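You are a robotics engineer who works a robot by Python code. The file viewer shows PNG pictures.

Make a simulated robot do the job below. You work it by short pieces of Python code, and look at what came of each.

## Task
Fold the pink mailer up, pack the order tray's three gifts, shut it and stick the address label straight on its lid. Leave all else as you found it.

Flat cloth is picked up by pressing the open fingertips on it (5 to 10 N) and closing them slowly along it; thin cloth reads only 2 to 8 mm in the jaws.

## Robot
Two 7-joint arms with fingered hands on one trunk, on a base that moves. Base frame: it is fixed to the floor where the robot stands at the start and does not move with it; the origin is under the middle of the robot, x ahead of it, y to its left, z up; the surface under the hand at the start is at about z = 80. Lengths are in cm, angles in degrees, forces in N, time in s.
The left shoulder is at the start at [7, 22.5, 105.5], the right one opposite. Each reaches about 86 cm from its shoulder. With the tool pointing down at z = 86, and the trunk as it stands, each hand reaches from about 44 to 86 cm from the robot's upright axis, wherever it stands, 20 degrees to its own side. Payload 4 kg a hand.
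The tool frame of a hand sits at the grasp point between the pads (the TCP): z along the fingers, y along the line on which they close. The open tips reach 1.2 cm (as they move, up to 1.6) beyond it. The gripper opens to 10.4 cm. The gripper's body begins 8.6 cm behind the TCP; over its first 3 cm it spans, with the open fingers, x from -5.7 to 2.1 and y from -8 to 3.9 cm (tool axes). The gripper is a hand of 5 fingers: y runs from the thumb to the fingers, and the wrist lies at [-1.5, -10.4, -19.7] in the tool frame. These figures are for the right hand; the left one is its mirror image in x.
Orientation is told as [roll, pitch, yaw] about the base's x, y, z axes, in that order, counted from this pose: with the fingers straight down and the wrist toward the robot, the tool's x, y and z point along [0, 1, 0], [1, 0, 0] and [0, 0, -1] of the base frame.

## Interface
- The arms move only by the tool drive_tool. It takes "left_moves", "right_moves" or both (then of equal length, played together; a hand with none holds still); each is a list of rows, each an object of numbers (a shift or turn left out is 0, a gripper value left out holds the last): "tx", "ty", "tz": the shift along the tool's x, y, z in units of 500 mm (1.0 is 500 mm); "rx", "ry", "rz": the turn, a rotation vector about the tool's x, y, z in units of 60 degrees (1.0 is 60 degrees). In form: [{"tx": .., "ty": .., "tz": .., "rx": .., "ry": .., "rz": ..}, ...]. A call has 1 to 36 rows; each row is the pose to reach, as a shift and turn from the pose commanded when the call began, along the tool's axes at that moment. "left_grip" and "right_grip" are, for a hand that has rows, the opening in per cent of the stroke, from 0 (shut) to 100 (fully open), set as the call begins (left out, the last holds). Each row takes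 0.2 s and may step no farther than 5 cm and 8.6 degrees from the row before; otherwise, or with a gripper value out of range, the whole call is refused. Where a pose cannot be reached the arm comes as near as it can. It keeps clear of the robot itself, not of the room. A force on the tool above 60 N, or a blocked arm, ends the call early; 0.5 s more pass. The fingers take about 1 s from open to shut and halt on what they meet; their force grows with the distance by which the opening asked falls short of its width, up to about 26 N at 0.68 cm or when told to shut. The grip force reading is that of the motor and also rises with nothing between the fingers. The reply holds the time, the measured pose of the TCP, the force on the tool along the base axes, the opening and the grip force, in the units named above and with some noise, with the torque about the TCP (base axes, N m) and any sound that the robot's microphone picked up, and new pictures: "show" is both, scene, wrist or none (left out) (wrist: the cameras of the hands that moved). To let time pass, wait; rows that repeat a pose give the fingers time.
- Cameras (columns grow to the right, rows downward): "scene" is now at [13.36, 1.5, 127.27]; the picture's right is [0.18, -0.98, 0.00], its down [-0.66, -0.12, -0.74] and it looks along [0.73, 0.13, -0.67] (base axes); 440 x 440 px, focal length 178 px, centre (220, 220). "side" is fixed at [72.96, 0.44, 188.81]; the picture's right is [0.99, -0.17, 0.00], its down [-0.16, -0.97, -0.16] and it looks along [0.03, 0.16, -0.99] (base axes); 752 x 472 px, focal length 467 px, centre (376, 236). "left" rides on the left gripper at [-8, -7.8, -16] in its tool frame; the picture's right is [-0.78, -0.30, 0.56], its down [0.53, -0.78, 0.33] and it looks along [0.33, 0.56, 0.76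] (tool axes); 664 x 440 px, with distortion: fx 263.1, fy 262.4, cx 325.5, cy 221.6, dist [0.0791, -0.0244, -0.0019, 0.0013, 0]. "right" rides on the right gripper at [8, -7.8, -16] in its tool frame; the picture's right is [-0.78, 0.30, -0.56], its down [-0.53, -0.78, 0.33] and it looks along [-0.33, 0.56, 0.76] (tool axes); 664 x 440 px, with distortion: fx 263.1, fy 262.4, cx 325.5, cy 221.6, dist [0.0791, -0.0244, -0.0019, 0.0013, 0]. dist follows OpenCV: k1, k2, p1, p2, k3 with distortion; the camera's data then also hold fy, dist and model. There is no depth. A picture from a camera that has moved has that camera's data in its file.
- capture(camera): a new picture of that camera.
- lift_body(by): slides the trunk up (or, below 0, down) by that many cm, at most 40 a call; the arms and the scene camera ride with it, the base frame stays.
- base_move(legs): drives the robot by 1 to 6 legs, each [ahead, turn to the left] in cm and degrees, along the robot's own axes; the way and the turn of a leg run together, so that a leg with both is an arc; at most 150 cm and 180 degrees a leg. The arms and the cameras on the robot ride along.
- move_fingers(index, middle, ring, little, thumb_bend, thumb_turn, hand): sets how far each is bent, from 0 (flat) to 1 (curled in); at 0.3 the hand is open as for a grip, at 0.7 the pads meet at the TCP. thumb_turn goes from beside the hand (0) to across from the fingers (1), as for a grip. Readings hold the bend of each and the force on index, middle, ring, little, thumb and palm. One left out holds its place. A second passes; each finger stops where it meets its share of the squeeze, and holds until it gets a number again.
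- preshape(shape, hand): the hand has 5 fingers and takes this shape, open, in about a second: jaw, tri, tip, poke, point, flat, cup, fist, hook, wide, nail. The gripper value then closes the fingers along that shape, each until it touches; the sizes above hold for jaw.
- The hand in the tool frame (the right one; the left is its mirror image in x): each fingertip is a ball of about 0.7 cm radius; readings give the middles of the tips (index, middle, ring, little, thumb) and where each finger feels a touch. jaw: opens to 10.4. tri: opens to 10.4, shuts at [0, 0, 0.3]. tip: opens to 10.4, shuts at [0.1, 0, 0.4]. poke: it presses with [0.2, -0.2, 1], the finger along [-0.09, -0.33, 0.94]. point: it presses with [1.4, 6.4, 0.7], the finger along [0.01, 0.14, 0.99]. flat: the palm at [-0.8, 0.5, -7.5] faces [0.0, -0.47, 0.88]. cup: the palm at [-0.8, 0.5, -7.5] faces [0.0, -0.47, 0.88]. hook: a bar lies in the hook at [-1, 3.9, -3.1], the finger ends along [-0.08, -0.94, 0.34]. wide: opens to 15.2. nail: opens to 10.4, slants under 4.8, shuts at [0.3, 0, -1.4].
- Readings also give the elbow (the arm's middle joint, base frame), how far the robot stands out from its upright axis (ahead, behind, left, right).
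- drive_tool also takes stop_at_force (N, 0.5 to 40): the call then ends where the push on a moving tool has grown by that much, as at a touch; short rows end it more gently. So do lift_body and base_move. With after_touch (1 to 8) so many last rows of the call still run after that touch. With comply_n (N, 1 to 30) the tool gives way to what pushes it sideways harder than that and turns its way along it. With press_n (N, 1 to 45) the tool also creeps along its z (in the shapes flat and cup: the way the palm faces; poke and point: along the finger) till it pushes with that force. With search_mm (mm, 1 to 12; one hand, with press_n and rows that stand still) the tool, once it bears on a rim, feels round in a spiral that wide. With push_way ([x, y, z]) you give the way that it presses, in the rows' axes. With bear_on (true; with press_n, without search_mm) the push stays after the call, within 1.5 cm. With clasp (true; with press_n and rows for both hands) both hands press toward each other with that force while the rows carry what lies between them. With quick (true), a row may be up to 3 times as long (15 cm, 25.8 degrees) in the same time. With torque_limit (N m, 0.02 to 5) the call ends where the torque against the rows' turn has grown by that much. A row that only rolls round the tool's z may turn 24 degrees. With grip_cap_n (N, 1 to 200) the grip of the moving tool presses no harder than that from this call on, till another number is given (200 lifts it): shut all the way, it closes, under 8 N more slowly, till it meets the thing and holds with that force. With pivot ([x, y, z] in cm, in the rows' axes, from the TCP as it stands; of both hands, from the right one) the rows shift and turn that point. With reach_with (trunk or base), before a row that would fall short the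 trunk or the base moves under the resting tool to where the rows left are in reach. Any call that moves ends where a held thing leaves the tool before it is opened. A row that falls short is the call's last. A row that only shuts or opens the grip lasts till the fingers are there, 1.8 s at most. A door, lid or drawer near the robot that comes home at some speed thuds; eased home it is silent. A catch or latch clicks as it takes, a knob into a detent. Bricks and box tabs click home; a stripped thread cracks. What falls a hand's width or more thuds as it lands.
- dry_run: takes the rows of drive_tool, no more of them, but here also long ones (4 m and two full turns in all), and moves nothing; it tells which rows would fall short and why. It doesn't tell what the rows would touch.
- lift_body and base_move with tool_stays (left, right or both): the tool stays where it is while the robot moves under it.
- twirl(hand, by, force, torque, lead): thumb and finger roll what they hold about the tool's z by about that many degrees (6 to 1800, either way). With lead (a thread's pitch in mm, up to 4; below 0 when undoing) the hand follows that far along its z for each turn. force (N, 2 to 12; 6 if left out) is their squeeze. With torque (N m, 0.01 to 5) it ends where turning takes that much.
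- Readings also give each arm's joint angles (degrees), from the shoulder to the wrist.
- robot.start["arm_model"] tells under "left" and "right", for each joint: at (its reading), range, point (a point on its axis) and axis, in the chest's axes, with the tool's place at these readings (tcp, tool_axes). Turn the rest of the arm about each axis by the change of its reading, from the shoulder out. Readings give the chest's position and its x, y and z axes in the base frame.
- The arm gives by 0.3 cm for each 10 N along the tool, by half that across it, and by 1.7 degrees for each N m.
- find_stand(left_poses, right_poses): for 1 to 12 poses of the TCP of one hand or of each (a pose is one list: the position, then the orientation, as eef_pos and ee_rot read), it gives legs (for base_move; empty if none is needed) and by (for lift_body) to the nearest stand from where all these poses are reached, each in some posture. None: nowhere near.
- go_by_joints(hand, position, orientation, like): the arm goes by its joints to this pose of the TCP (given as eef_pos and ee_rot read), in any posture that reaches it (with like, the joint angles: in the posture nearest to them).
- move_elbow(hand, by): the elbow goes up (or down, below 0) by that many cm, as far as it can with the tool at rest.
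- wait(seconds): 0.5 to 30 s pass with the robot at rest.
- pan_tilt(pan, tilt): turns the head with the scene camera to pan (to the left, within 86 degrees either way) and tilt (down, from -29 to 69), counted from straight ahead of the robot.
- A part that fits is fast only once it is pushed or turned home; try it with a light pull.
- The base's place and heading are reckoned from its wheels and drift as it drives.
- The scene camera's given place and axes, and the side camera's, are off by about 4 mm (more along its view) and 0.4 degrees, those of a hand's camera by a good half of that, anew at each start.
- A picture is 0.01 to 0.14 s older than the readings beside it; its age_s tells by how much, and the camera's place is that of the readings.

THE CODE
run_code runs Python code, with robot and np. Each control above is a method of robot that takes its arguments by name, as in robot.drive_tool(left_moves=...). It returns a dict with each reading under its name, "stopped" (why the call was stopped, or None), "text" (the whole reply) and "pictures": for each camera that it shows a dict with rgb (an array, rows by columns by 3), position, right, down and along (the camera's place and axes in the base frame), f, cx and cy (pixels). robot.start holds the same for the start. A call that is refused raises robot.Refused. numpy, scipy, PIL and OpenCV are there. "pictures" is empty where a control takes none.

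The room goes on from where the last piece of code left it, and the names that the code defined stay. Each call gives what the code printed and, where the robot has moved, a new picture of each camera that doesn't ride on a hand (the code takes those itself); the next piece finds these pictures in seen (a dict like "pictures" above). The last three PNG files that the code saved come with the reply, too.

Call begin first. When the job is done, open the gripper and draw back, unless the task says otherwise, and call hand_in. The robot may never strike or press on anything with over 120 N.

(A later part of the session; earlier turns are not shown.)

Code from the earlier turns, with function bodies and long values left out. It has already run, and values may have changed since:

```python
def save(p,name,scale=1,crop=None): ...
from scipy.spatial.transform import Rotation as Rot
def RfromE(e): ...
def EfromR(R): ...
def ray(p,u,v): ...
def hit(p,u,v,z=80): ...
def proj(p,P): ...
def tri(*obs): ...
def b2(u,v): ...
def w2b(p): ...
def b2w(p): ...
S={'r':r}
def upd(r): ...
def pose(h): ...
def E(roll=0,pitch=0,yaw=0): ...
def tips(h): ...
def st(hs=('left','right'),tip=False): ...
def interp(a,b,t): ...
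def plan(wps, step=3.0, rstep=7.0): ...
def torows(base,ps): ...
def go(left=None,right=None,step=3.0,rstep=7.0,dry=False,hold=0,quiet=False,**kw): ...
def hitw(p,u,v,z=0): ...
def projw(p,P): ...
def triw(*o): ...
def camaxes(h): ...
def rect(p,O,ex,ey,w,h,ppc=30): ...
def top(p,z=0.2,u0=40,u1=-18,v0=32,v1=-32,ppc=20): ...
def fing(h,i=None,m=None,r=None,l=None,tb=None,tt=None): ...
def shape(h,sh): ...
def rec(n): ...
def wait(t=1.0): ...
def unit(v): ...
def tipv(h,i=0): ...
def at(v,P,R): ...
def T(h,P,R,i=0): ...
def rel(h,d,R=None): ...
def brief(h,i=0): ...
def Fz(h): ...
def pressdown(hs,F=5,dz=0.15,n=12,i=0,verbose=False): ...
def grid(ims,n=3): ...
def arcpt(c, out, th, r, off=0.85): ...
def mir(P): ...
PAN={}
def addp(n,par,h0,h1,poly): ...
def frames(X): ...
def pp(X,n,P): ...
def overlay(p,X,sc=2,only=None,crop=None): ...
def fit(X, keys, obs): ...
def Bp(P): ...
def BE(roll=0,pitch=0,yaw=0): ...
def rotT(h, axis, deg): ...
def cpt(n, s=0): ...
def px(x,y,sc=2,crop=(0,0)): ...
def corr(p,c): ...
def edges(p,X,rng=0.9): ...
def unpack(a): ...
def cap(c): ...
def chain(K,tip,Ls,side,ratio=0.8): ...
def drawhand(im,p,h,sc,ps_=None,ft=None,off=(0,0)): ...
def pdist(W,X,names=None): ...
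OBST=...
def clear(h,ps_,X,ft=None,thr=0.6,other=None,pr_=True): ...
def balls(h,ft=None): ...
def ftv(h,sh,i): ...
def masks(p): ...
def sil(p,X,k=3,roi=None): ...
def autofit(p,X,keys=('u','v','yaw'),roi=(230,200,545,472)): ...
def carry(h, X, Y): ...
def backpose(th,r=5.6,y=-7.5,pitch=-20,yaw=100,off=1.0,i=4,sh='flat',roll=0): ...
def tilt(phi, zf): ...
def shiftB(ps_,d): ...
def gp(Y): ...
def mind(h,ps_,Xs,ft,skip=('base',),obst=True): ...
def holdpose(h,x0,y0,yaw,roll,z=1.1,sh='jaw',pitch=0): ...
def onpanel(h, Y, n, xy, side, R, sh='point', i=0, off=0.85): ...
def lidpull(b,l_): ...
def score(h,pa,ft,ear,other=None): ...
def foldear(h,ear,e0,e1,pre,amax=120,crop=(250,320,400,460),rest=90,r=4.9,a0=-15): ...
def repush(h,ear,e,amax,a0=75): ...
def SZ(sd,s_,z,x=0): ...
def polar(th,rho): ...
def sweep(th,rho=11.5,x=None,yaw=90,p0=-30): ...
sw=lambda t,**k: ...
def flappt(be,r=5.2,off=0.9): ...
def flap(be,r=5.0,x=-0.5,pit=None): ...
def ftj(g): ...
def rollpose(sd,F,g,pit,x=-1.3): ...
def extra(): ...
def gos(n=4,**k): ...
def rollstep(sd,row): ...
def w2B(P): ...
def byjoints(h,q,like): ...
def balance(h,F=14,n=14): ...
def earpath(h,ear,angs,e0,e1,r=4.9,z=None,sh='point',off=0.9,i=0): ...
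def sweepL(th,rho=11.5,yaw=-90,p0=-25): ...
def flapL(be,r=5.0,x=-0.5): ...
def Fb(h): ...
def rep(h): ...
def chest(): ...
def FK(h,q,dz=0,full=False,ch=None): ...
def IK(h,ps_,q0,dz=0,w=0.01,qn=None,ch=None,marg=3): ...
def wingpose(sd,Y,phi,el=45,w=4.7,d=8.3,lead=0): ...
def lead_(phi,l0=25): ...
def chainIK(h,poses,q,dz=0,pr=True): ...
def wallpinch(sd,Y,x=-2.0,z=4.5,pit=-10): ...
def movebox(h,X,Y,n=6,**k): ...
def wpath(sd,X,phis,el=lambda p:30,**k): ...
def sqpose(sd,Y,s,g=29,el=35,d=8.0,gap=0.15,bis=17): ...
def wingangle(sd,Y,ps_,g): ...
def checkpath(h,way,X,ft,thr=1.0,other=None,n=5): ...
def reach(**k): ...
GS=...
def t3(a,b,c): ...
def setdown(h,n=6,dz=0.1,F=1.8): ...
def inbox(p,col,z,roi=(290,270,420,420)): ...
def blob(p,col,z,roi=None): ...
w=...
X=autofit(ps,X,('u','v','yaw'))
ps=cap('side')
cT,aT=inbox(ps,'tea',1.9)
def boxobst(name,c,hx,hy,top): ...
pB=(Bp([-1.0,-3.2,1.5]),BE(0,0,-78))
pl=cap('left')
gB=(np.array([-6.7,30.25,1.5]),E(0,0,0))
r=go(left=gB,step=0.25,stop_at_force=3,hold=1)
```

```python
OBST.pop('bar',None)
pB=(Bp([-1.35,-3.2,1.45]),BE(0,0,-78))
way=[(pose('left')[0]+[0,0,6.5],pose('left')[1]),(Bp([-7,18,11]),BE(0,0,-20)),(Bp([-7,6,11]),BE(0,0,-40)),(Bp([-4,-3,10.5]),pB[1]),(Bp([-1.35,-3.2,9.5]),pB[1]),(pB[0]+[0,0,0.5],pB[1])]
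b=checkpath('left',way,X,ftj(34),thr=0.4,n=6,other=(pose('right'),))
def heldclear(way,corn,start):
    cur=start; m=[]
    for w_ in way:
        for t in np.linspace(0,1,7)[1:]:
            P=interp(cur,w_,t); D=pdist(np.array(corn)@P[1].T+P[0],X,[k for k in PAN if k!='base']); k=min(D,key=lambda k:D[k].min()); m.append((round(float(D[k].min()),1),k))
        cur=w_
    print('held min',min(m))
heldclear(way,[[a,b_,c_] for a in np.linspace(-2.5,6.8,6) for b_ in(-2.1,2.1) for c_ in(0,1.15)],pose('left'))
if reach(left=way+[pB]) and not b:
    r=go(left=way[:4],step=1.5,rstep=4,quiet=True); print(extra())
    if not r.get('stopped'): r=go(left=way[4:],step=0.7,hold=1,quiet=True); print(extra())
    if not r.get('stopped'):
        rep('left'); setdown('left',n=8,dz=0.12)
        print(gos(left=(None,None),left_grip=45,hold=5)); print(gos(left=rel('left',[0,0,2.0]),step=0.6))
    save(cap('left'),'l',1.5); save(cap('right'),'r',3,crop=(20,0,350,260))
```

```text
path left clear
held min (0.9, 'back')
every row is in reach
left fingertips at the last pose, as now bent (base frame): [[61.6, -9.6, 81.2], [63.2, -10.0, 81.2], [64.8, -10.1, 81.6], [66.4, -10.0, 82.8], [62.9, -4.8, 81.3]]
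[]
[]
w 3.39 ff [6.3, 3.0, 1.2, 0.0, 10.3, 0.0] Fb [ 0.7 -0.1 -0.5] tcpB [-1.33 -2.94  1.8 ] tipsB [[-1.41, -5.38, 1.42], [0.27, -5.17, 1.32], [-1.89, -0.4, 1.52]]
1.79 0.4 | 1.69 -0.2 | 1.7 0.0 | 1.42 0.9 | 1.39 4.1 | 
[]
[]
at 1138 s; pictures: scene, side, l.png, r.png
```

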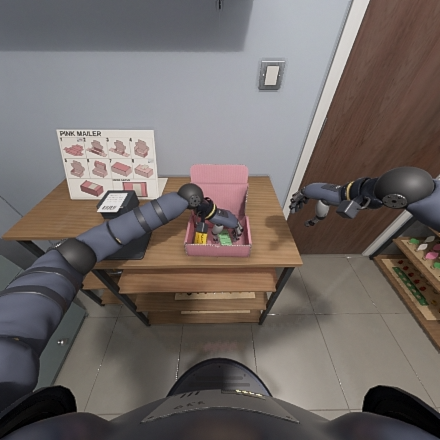

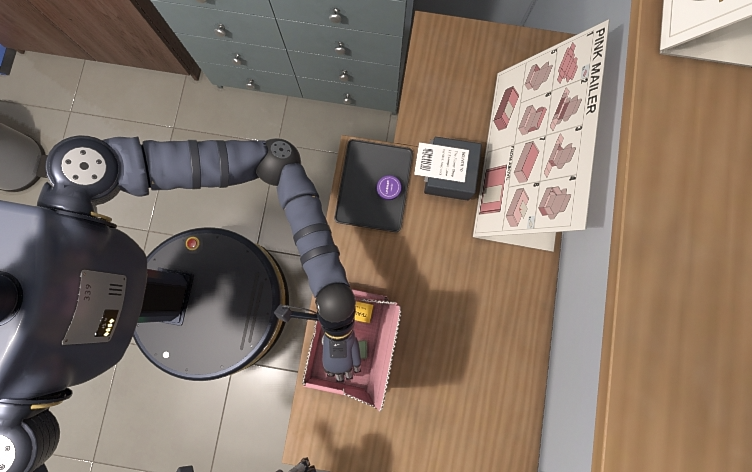

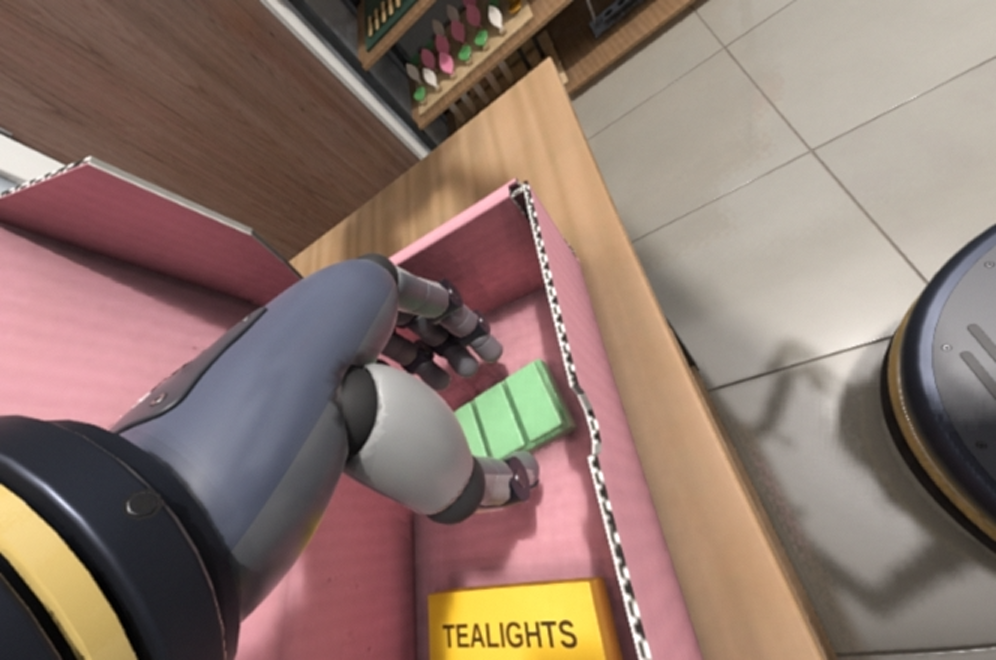

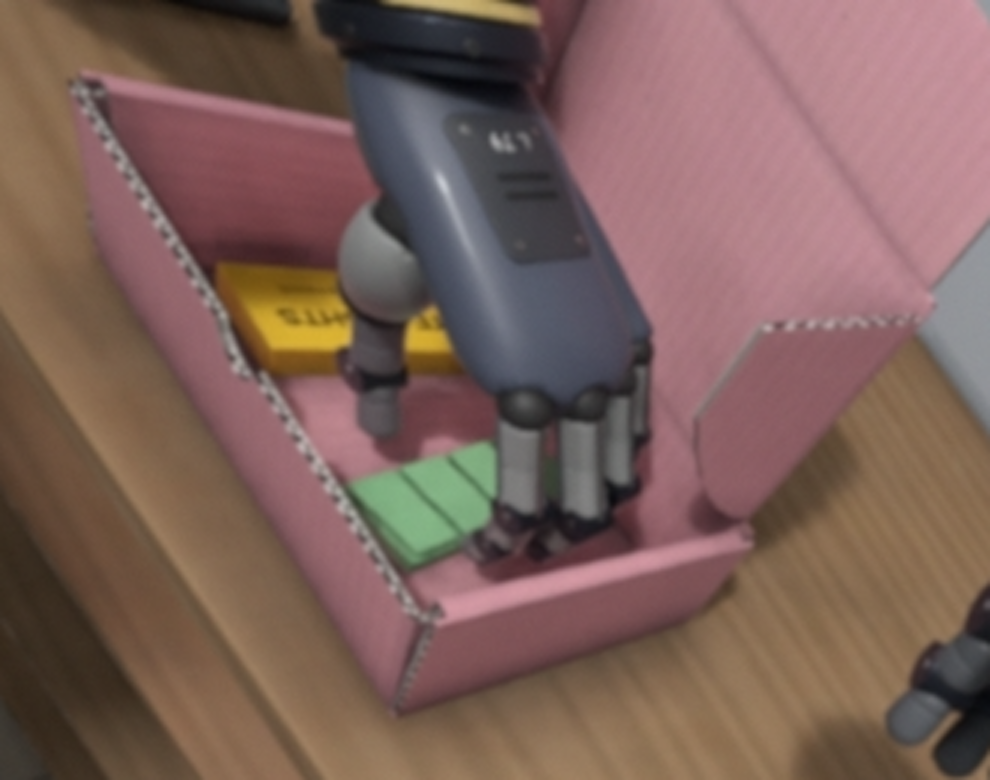

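```python
Rt=BE(0,0,8)@Rot.from_rotvec([0,np.radians(-12),0]).as_matrix()
print([(Rt@ftv('left','jaw50',i)).round(2) for i in range(5)])
Rt2=BE(0,0,8)@Rot.from_rotvec([0,np.radians(12),0]).as_matrix()
if (Rt2@ftv('left','jaw50',2))[2]>(Rt@ftv('left','jaw50',2))[2]: Rt=Rt2
idx=ftj(36)[0]*[-1,1,1]
s1=at(idx,Bp([2.0,0.85,1.2]),Rt); s0=(s1[0]+[0,0,2],Rt)
Rt3=Rot.from_euler('z',-2.5,degrees=True).as_matrix()@Rt
s2=at(idx,Bp([3.0,-3.2,1.2]),Rt3)
for q_ in (s0,s1,s2): clear('left',q_,X,ftj(36),thr=0.7); print([w2B(q_[0]+q_[1]@(ftj(36)[i]*[-1,1,1])).round(2) for i in (0,4)])
w=[(Bp([-1.0,-1.0,3.8]),BE(0,0,-35)),s0]
print(gos(left=(None,None),left_grip=36,hold=3))
b=checkpath('left',w,X,ftj(36),thr=0.3)
if not b and reach(left=w+[s1,s2]):
    print(gos(left=w,step=1,rstep=5))
    r=go(left=s1,step=0.4,stop_at_force=3,quiet=True); rep('left')
    if not r.get('stopped'):
        r=go(left=s2,step=0.3,hold=1,quiet=True); rep('left')
        w=[(Bp([0.0,-1.5,3.0]),Rt),(Bp([-1.0,0,10]),BE(0,0,0)),(Bp([-7,4,12]),BE(0,0,0)),(Bp([-7,16,12]),BE(0,0,0)),(np.array([-4,33,9.]),E(0,0,-20))]
        b=checkpath('left',w,X,ftj(36),thr=0.15)
        if not b: print(gos(left=w,step=2))
ps=cap('side'); X=autofit(ps,X,('u','v','yaw')); cT,aT=inbox(ps,'tea',1.9); cB,aB=inbox(ps,'bar',1.2)
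save(overlay(ps,X,5,only=['base'],crop=(295,270,420,420)),'o')
```

```text
[array([ 3.33, -0.37, -0.3 ]), array([ 3.24,  1.3 , -0.63]), array([ 3.11,  2.98, -0.56]), array([2.93, 4.68, 0.37]), array([-3.33, -0.39, -0.31])]
clear
[array([2.  , 0.85, 3.2 ]), array([-3.22,  0.71,  3.45])]
base:idx3+0.2,th3+0.4,mid3+0.5  table:idx3+0.5,th3+0.7  teaB:ring3-0.1,ring2+0.4
[array([2.  , 0.85, 1.2 ]), array([-3.22,  0.71,  1.45])]
base:idx3+0.2,th3+0.4,mid3+0.5  back:mid2+0.7,mid1+0.7  table:idx3+0.5,th3+0.7
[array([ 3. , -3.2,  1.2]), array([-2.22, -3.11,  1.45])]
[]
path left clear
every row is in reach
left fingertips at the last pose, as now bent (base frame): [[66.6, -9.0, 81.2], [67.1, -7.4, 81.6], [67.5, -5.9, 82.3], [68.1, -4.9, 83.8], [61.8, -7.1, 81.4]]
[]
w 3.79 ff [0.1, 0.0, 0.9, 0.0, 0.1, 0.1] Fb [ 0.  -0.3  1.4] tcpB [-0.61  1.01  2.07] tipsB [[2.03, 0.88, 1.44], [1.81, 2.53, 1.92], [-3.21, 0.8, 1.8]]
{'u': -5.04, 'v': -0.08, 'yaw': -2.4}
tea centre [-0.22  6.9 ] long axis 11.8 size [3.2 7.7] x -3.7 4.3 y 4.7 8.6
bar centre [ 1.54 -3.44] long axis 19.2 size [1.6 9.6] x -3.5 4.9 y -5.2 -1.1
at 1145 s; pictures: scene, side, o.png
```

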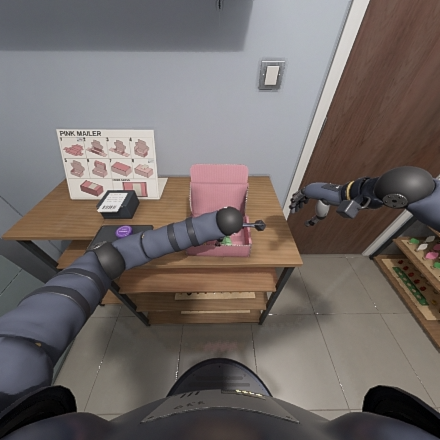

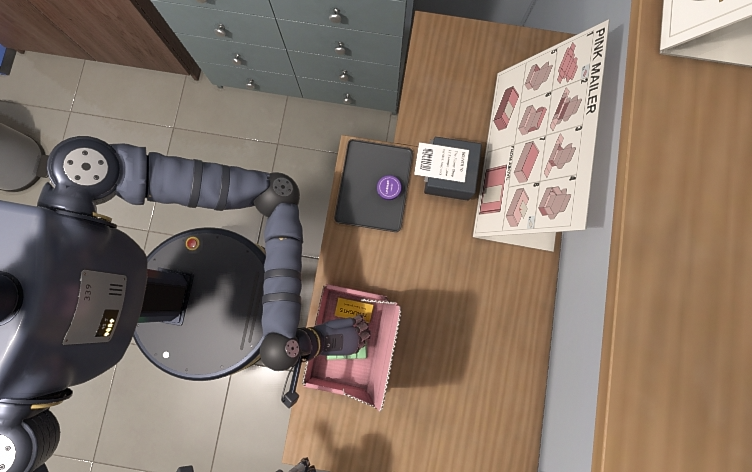

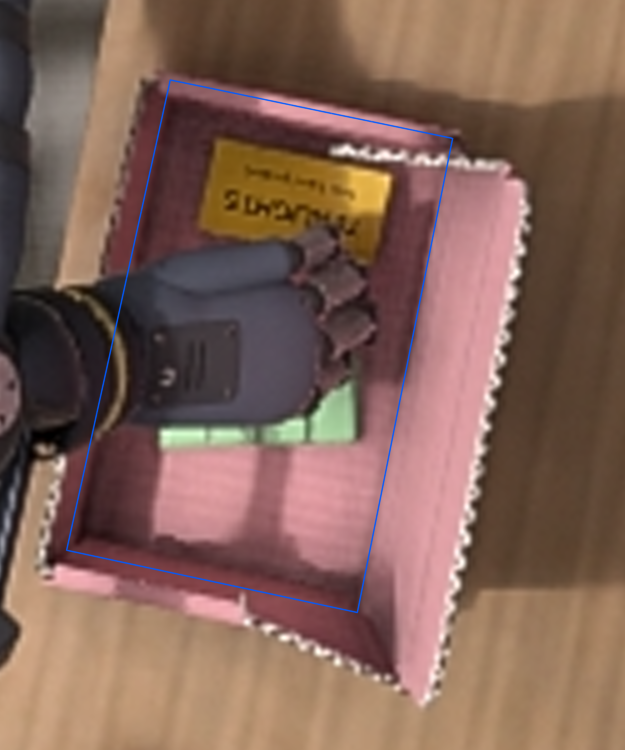

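```python
s1=at(idx,Bp([2.1,0.3,1.2]),Rt)
r=go(left=[(pose('left')[0]+[0,-0.45,0],Rt),s1],step=0.2,hold=1,quiet=True); rep('left')
if Fb('left')[2]<3:
    r=go(left=s2,step=0.3,hold=1,quiet=True); rep('left')
    w=[(Bp([0.0,-1.5,3.0]),Rt),(Bp([-1.0,0,10]),BE(0,0,0)),(Bp([-7,4,12]),BE(0,0,0)),(Bp([-7,16,12]),BE(0,0,0)),(np.array([-4,33,9.]),E(0,0,-20))]
    b=checkpath('left',w,X,ftj(36),thr=0.15)
    if not b: print(gos(left=w,step=2))
ps=cap('side'); X=autofit(ps,X,('u','v','yaw')); cT,aT=inbox(ps,'tea',1.9); cB,aB=inbox(ps,'bar',1.2)
save(overlay(ps,X,5,only=['base'],crop=(295,270,420,420)),'o'); pl=cap('left'); save(pl,'l',1.5)
```

```text
w 3.79 ff [0.1, 0.1, 4.6, 0.1, 0.1, 0.0] Fb [-1.2 -1.4  5.8] tcpB [-0.47  0.4   1.9 ] tipsB [[2.17, 0.31, 1.27], [1.92, 1.95, 1.76], [-3.08, 0.15, 1.63]]
{'u': -5.06, 'v': -0.08, 'yaw': -2.41}
tea centre [-0.12  6.45] long axis 9.4 size [3.2 7.7] x -3.7 4.3 y 4.3 8.1
bar centre [ 3.76 -2.9 ] long axis 34.0 size [1.5 3.3] x 1.6 5.0 y -4.1 -1.6
at 1147 s; pictures: scene, side, o.png, l.png
```

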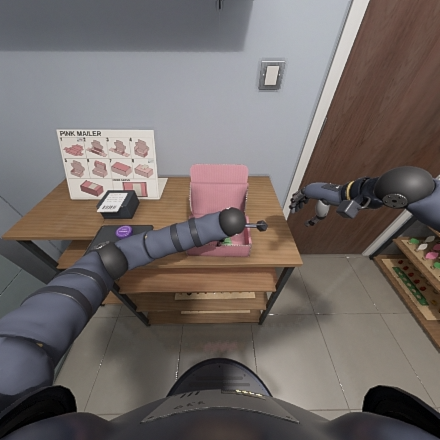

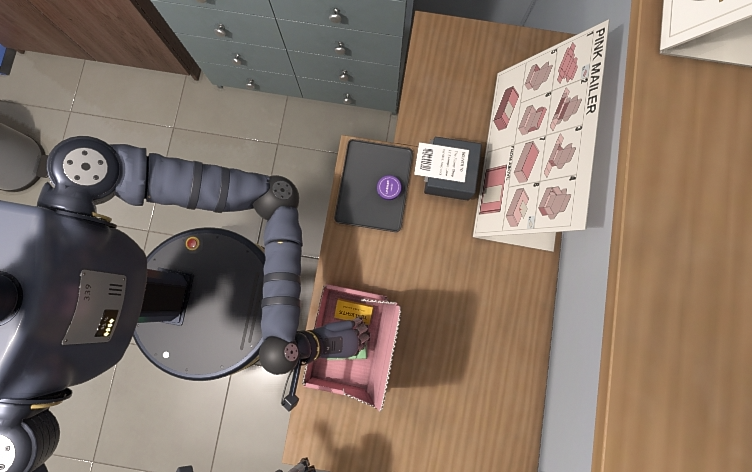

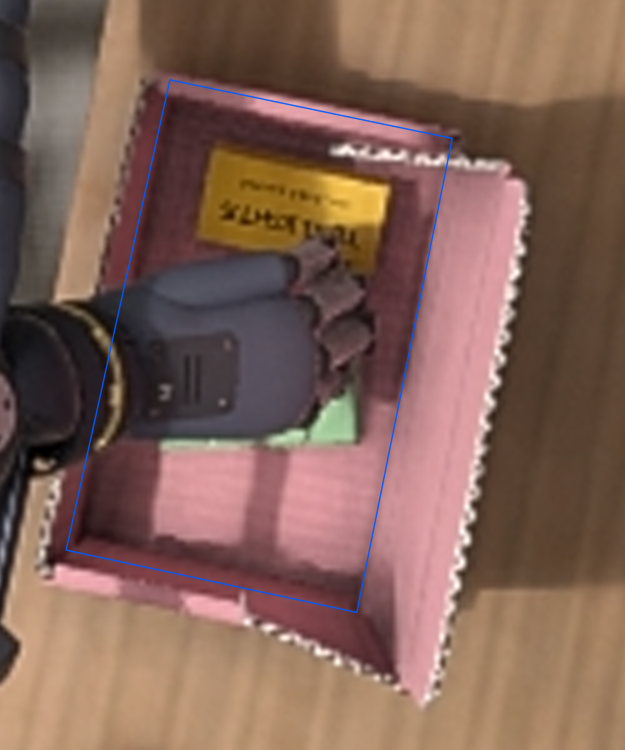

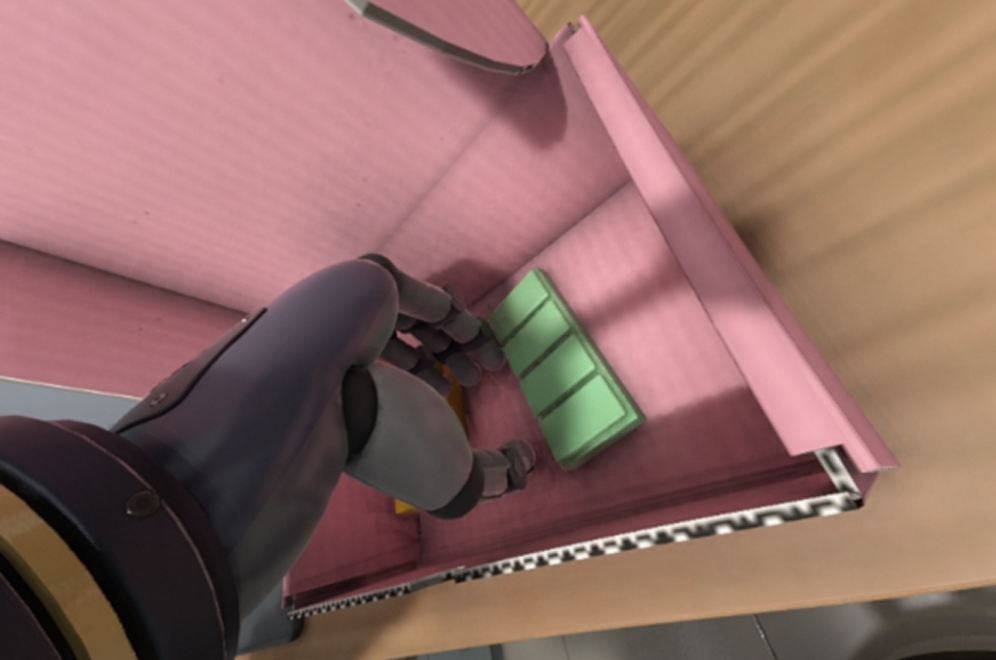

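```python
r=go(left=rel('left',[0,0,0.42]),step=0.2,hold=2,quiet=True); rep('left')
r=go(left=[rel('left',[0.05,-1.0,0]),at(idx,Bp([2.5,-1.2,1.25]),Rt)],step=0.2,hold=1,quiet=True); rep('left')
if Fb('left')[2]<3:
    s2=at(idx,Bp([3.0,-3.35,1.2]),Rt3)
    r=go(left=s2,step=0.3,hold=1,quiet=True); rep('left')
    w=[(Bp([0.2,-2.6,3.4]),Rt3),(Bp([-1.0,0,10]),BE(0,0,0)),(Bp([-7,4,12]),BE(0,0,0)),(Bp([-7,16,12]),BE(0,0,0)),(np.array([-4,33,9.]),E(0,0,-20))]
    b=checkpath('left',w,X,ftj(36),thr=0.15)
    if not b: print(gos(left=w,step=2))
ps=cap('side'); X=autofit(ps,X,('u','v','yaw')); cT,aT=inbox(ps,'tea',1.9); cB,aB=inbox(ps,'bar',1.2)
save(overlay(ps,X,5,only=['base'],crop=(295,270,420,420)),'o'); pl=cap('left'); save(pl,'l',1.5)
```

```text
w 3.79 ff [0.0, 0.0, 0.0, 0.1, 0.1, 0.0] Fb [-0.1 -0.5 -0.6] tcpB [-0.29  0.47  2.18] tipsB [[2.35, 0.38, 1.55], [2.1, 2.02, 2.03], [-2.89, 0.23, 1.91]]
w 3.79 ff [0.3, 0.0, 0.0, 0.1, 0.0, 0.0] Fb [-0.   0.9 -0.2] tcpB [-0.07 -1.16  1.74] tipsB [[2.57, -1.28, 1.11], [2.34, 0.37, 1.57], [-2.67, -1.38, 1.47]]
w 3.79 ff [0.0, 0.1, 0.0, 0.1, 0.1, 0.0] Fb [-0.2 -0.4  1.1] tcpB [ 0.22 -3.    1.73] tipsB [[2.86, -3.22, 1.11], [2.69, -1.56, 1.59], [-2.39, -3.11, 1.45]]
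path left clear
[]
{'u': -5.08, 'v': -0.09, 'yaw': -2.41}
tea centre [0.31 6.52] long axis 179.8 size [4.2 8.3] x -3.9 4.5 y 4.4 8.7
bar centre [ 0.69 -5.87] long axis 1.5 size [3.7 8.8] x -3.7 5.1 y -7.8 -3.9
at 1158 s; pictures: scene, side, o.png, l.png
```

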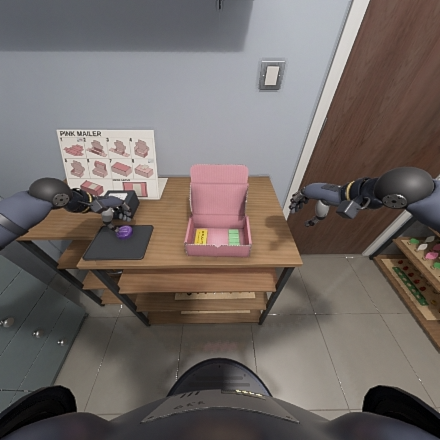

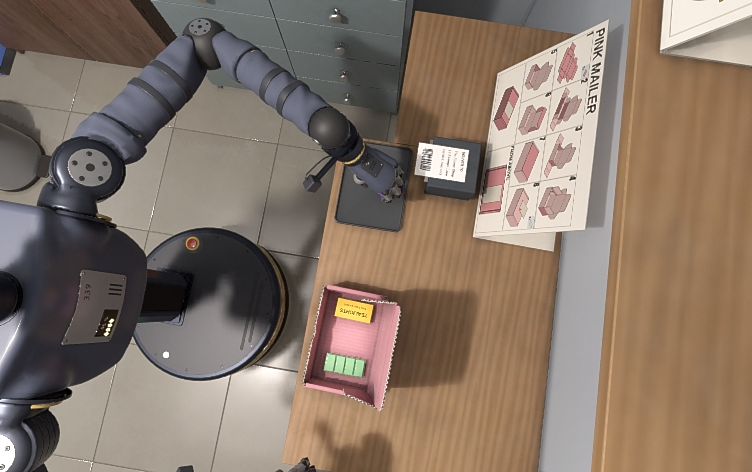

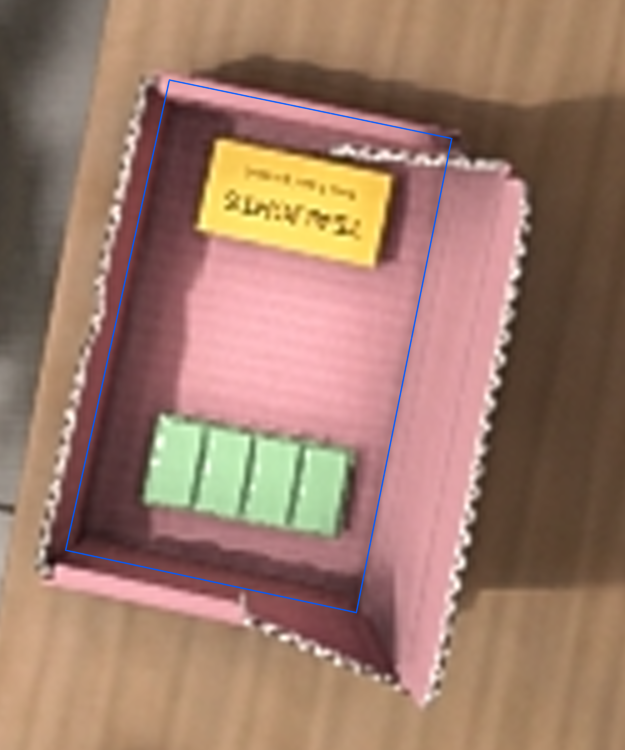

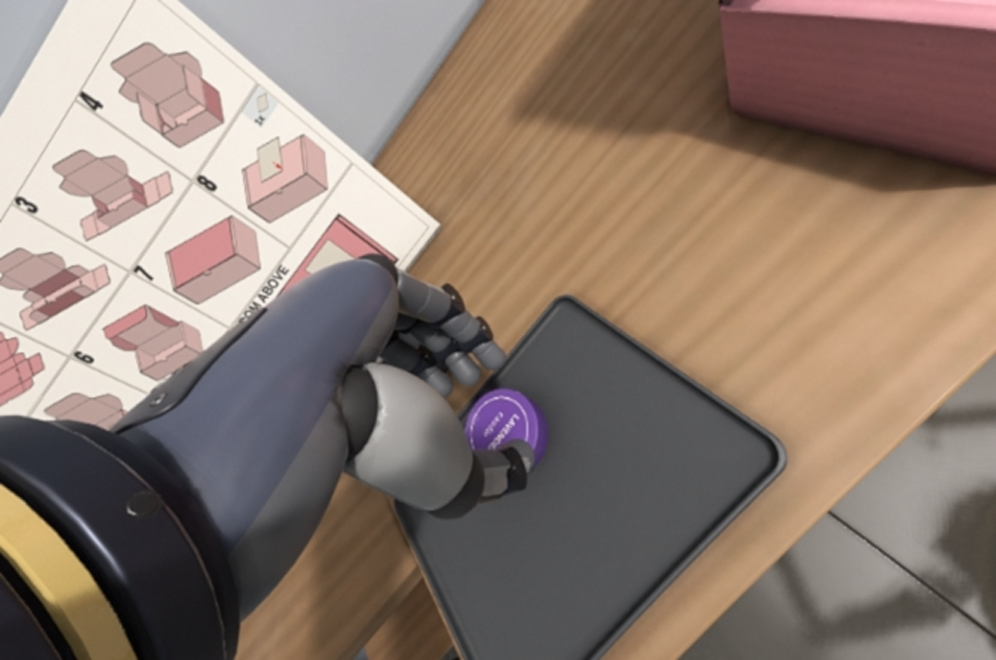

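```python
boxobst('teaB',cT,4.2,2.15,2.05); boxobst('barB',cB,4.6,2.1,1.4)
P=blob(GS,'tin',2.0,(330,130,420,235)); print(P.mean(0)); print(hitw(pl,*px(502,427,1.5),2.0))
for k in ('tin','tin2','tin3'): OBST.pop(k,None)
OBST['tray']=([-12.6,26.3,0],[2.5,46.7,0.5])
Rg=E(0,0,-95); gN=at([0.2,0,0],[-1.25,36.05,1.7],Rg)
clear('left',gN,X,ftj(66),thr=0.8)
pN=at([0.2,0,0],Bp([-0.1,0.0,1.55]),BE(0,0,0)); clear('left',pN,X,ftj(62),thr=0.8)
w=[(np.array([-3,35,8.]),Rg),(gN[0]+[0,0,2.5],Rg)]
b=checkpath('left',w,X,ftj(66),thr=0.5)
if not b and reach(left=w+[gN]):
    print(gos(left=w,left_grip=66,step=1.5,rstep=6,hold=2)); save(cap('left'),'l0',1.5)
    r=go(left=gN,step=0.3,stop_at_force=3,hold=1); print(tips('left').round(2).tolist())
    save(cap('left'),'l',1.5)
```

```text
[-1.13 36.19  2.  ]
[-1.21 35.69  2.  ]
table:idx3+0.5,mid3+0.6,th3+0.6  tray:idx3+0.0,mid3+0.1,th3+0.1,ring3+0.5  rimB:ring3+0.6
base:idx3+0.1,mid3+0.1,th3+0.2,ring3+0.5  front:th1+0.8  back:mid2+0.5,mid1+0.5,ring2+0.7,ring1+0.7  table:idx3+0.4,mid3+0.4,th3+0.5  teaB:lit3+0.3
path left clear
every row is in reach
left fingertips at the last pose, as now bent (base frame): [[78.2, 26.2, 81.3], [79.7, 25.5, 81.3], [81.2, 24.7, 81.6], [82.5, 24.0, 82.9], [80.8, 30.7, 81.3]]
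[]
  > left joints allow a turn about the tool's z of: [70.0, -250.0]
left p [-1.45 36.23  1.52] e [  0.1   0.2 -95. ] F [ 0.2  0.1 -0.8] w 6.77 gf 0.0 ff [0.1, 0.0, 0.1, 0.0, 0.0, 0.0] q [61, 46, -52, 53, 102, -93, -93] elb [-30.  45.  22.]
[[-2.4, 32.17, 1.06], [-0.65, 31.94, 1.05], [0.95, 31.82, 1.5], [2.4, 31.69, 2.68], [-1.05, 40.38, 1.3]]
at 1165 s; pictures: scene, side, l0.png, l.png
```

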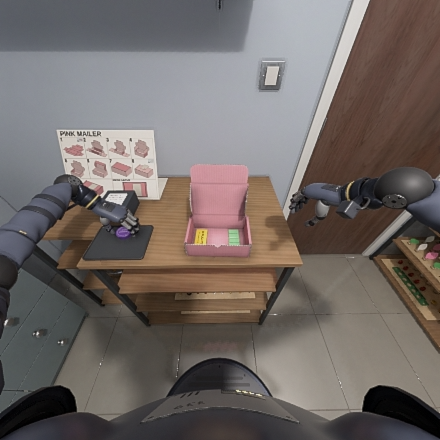

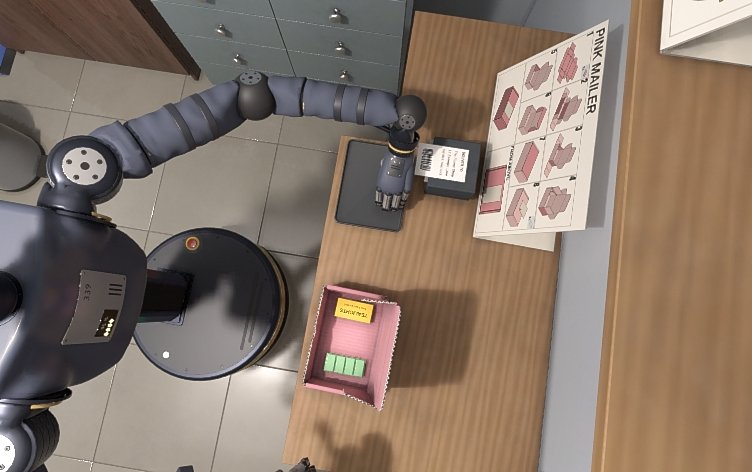

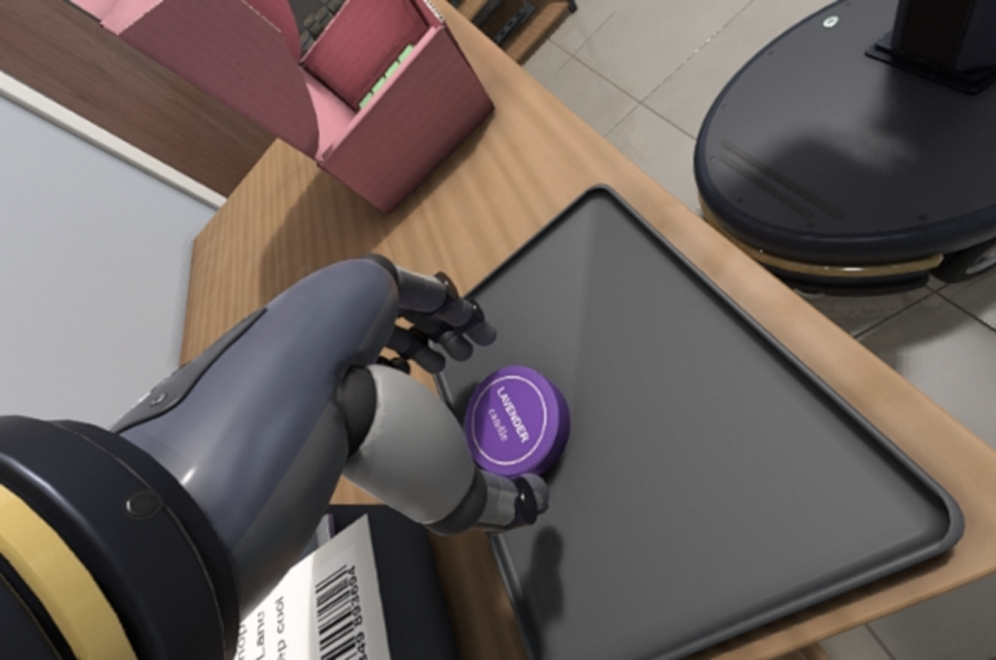

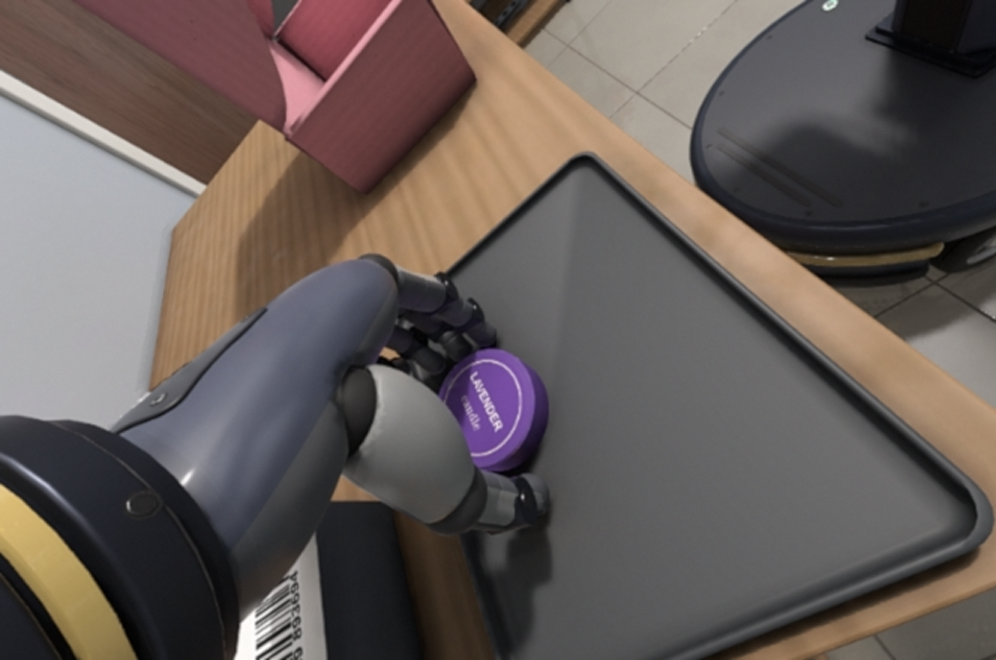

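```python
print(gos(left=(None,None),left_grip=0,grip_cap_n=11,hold=7)); st('left',tip=True)
print(gos(left=rel('left',[0,0,2.5]),step=0.5,hold=2)); st('left'); save(cap('left'),'l0',1.5)
wd=S['r']['left_gripper_width']
if 4.6<wd<6.0:
    way=[(np.array([-4,33,9.]),E(0,0,-90)),(Bp([-7,18,11]),BE(0,0,-45)),(Bp([-7,6,11]),BE(0,0,-10)),(Bp([-4,-0.2,10.5]),pN[1]),(pN[0]+[0,0,7.5],pN[1]),(pN[0]+[0,0,0.4],pN[1])]
    b=checkpath('left',way,X,ftj(54),thr=0.3,n=6,other=(pose('right'),))
    heldclear(way,[[0.2+2.9*np.cos(a),2.9*np.sin(a),c_] for a in np.linspace(0,6.28,12) for c_ in(-0.5,1.2)],pose('left'))
    if reach(left=way+[pN]) and not b:
        r=go(left=way[:4],step=1.5,rstep=4,quiet=True); print(extra())
        if not r.get('stopped'): r=go(left=way[4:],step=0.7,hold=1,quiet=True); print(extra())
        if not r.get('stopped'):
            rep('left'); setdown('left',n=8,dz=0.12)
            print(gos(left=(None,None),left_grip=62,hold=5)); print(gos(left=rel('left',[0,0,2.5]),step=0.6))
        save(cap('left'),'l',1.5)
```

```text
[]
  > left joints allow a turn about the tool's z of: [70.0, -250.0]
left p [-1.44 36.23  1.5 ] e [  0.    0.1 -94.8] F [-0.1 -0.7 -0.7] w 4.92 gf 11.4 ff [5.1, 4.0, 0.8, 0.0, 9.3, 0.0] q [61, 46, -52, 53, 102, -93, -93] elb [-30.  45.  21.]
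   tips [[-2.39, 33.24, 1.09], [-0.61, 32.74, 1.19], [1.06, 33.34, 1.57], [2.5, 31.47, 2.71], [-1.27, 39.39, 1.2]] bend [0.51, 0.5, 0.55, 0.44, 0.52, 1.0]
[]
  > left joints allow a turn about the tool's z of: [80.0, -250.0]
left p [-1.53 36.14  4.21] e [  0.1   0.  -95. ] F [-0.6  0.4 -0.9] w 4.92 gf 11.0 ff [5.2, 3.9, 0.7, 0.0, 9.2, 0.0] q [63, 47, -51, 55, 102, -95, -90] elb [-30.  46.  23.]
path left clear
held min (1.9, 'front')
every row is in reach
left fingertips at the last pose, as now bent (base frame): [[67.3, -6.6, 80.9], [68.2, -5.1, 80.9], [68.2, -3.2, 81.3], [70.2, -2.4, 82.5], [61.6, -3.8, 81.1]]
[]
[]
w 4.94 ff [5.3, 4.5, 1.5, 0.0, 9.9, 0.1] Fb [ 0.2  0.5 -0.3] tcpB [-0.14 -0.25  1.8 ] tipsB [[2.92, -0.93, 1.41], [3.27, 0.88, 1.51], [-3.31, -0.24, 1.55]]
1.62 0.2 | 1.58 -0.9 | 1.34 2.3 | 
[]
[]
at 1185 s; pictures: scene, side, l0.png, l.png
```

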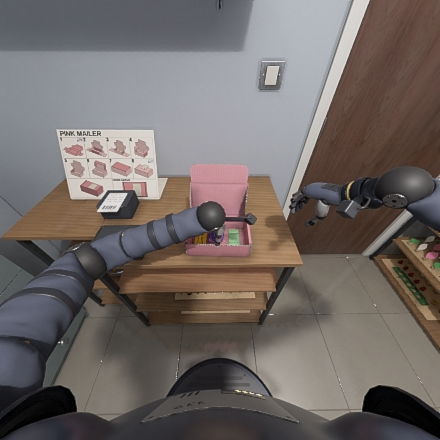

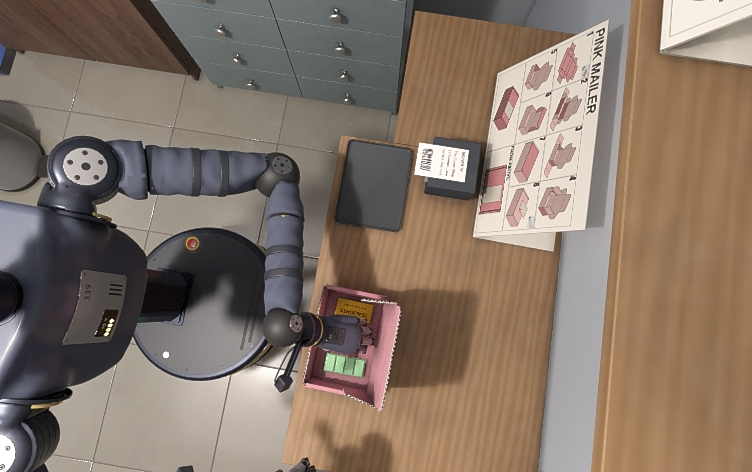

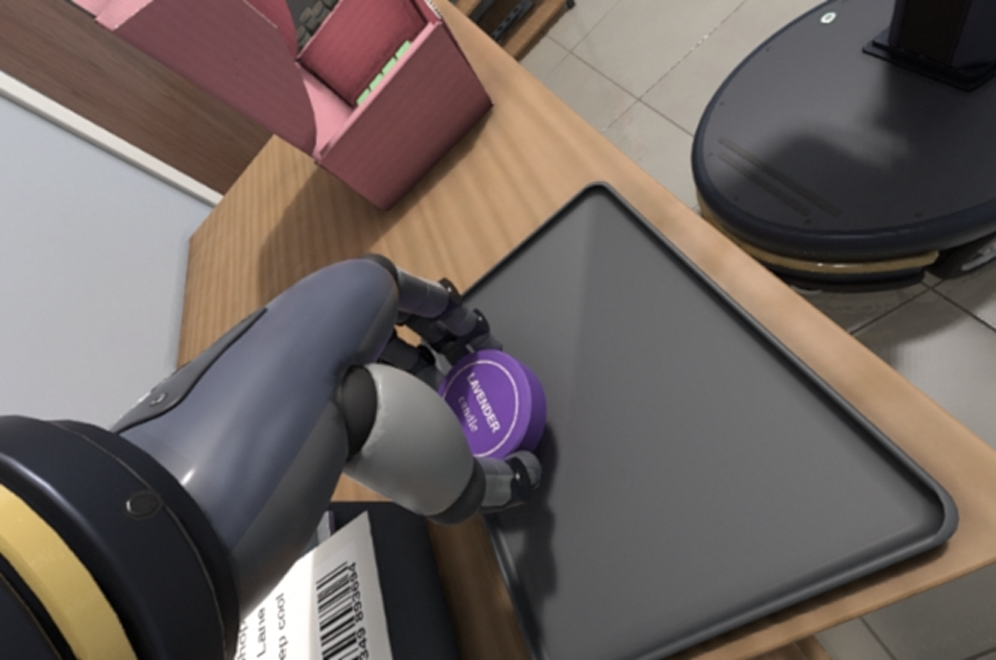

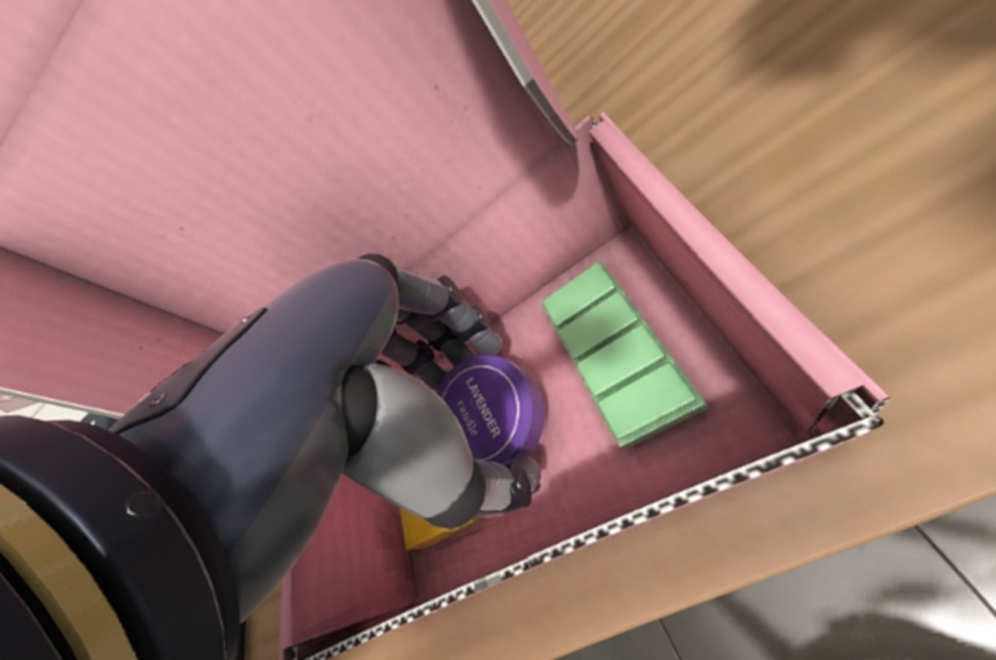

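```python
st('left',tip=True); rep('left')
save(cap('right'),'r',3,crop=(20,0,350,260)); save(cap('left'),'l',3,crop=(220,170,480,400)); save(cap('scene'),'c',8,crop=(175,195,265,265))
```

```text
> left joints allow a turn about the tool's z of: [210.0, -120.0]
left p [-5.07 -0.27  3.96] e [ 0.1 -0.2 -2.5] F [-0.7 -0.4  0.1] w 5.36 gf 0.4 ff [0.0, 0.2, 0.2, 0.1, 0.4, 0.0] q [61, 19, -71, 103, 28, -92, 70] elb [-24.  31.  17.]
   tips [[-1.75, -1.1, 3.61], [-1.54, 0.66, 3.49], [-2.0, 2.28, 3.94], [-1.77, 3.72, 5.11], [-8.48, -0.06, 3.68]] bend [0.49, 0.48, 0.53, 0.53, 0.5, 1.0]
w 5.36 ff [0.0, 0.2, 0.2, 0.1, 0.4, 0.0] Fb [-0.7 -0.5  0.1] tcpB [ 0.02 -0.18  3.96] tipsB [[3.37, -0.86, 3.61], [3.51, 0.9, 3.49], [-3.4, -0.11, 3.68]]
at 1185 s; pictures: r.png, l.png, c.png
```

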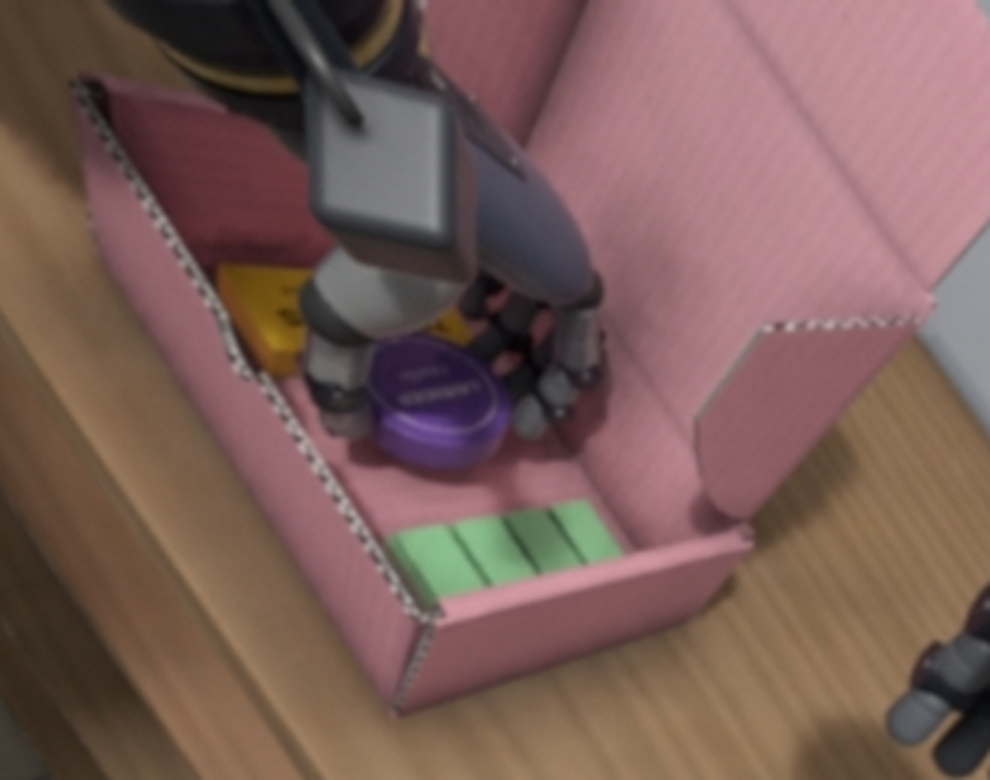

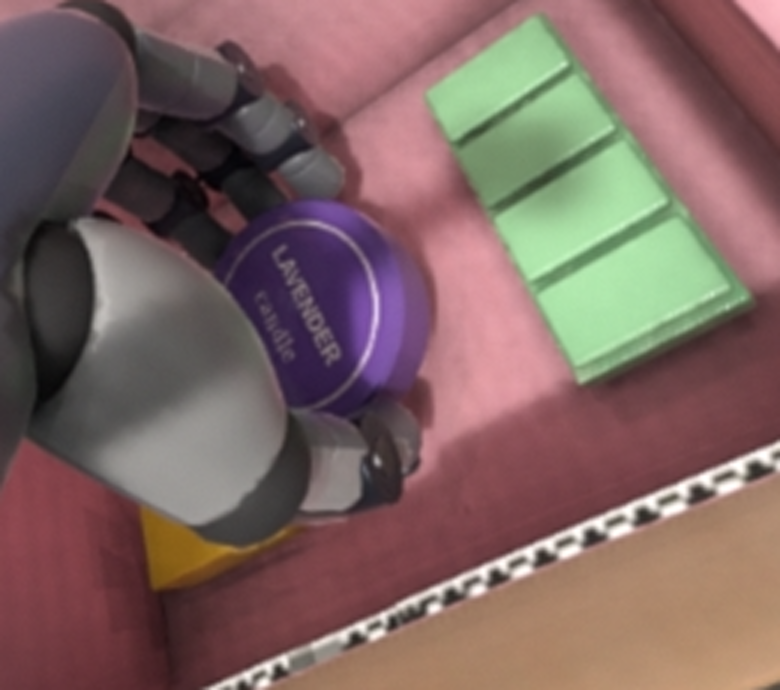

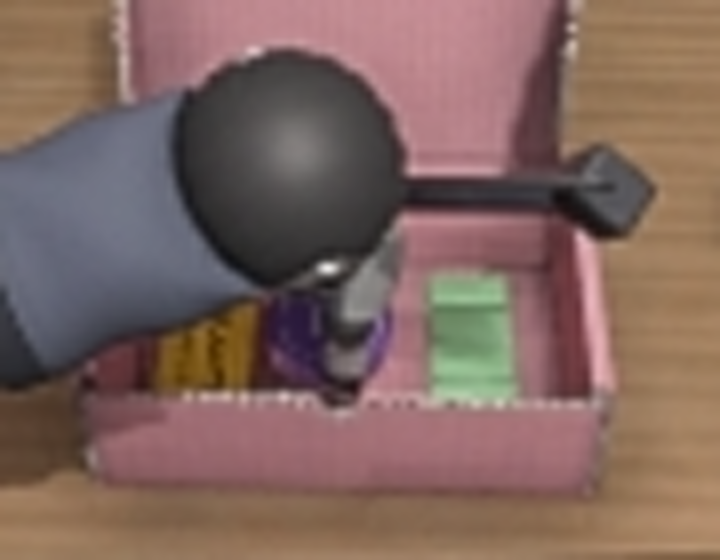

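```python
r=go(left=(Bp([-0.2,-0.18,1.6]),None),step=0.25,hold=2,quiet=True); rep('left'); print(extra())
print(gos(left=(None,None),left_grip=70,grip_cap_n=20,hold=8)); rep('left')
save(cap('right'),'r',3,crop=(20,0,350,260)); save(cap('left'),'l',3,crop=(220,170,480,400))
```

```text
w 5.35 ff [0.0, 0.2, 0.3, 0.1, 0.4, 0.1] Fb [ 0.7 -0.3  0.3] tcpB [-0.35 -0.31  1.72] tipsB [[3.0, -0.98, 1.36], [3.14, 0.78, 1.24], [-3.77, -0.26, 1.45]]
[]
[]
w 7.18 ff [0.0, 0.0, 0.0, 0.0, 0.0, 0.0] Fb [ 1.3  0.2 -0.1] tcpB [-0.35 -0.3   1.72] tipsB [[3.92, -0.91, 1.35], [3.93, 0.86, 1.35], [-4.9, -0.29, 1.47]]
at 1190 s; pictures: scene, side, r.png, l.png
```

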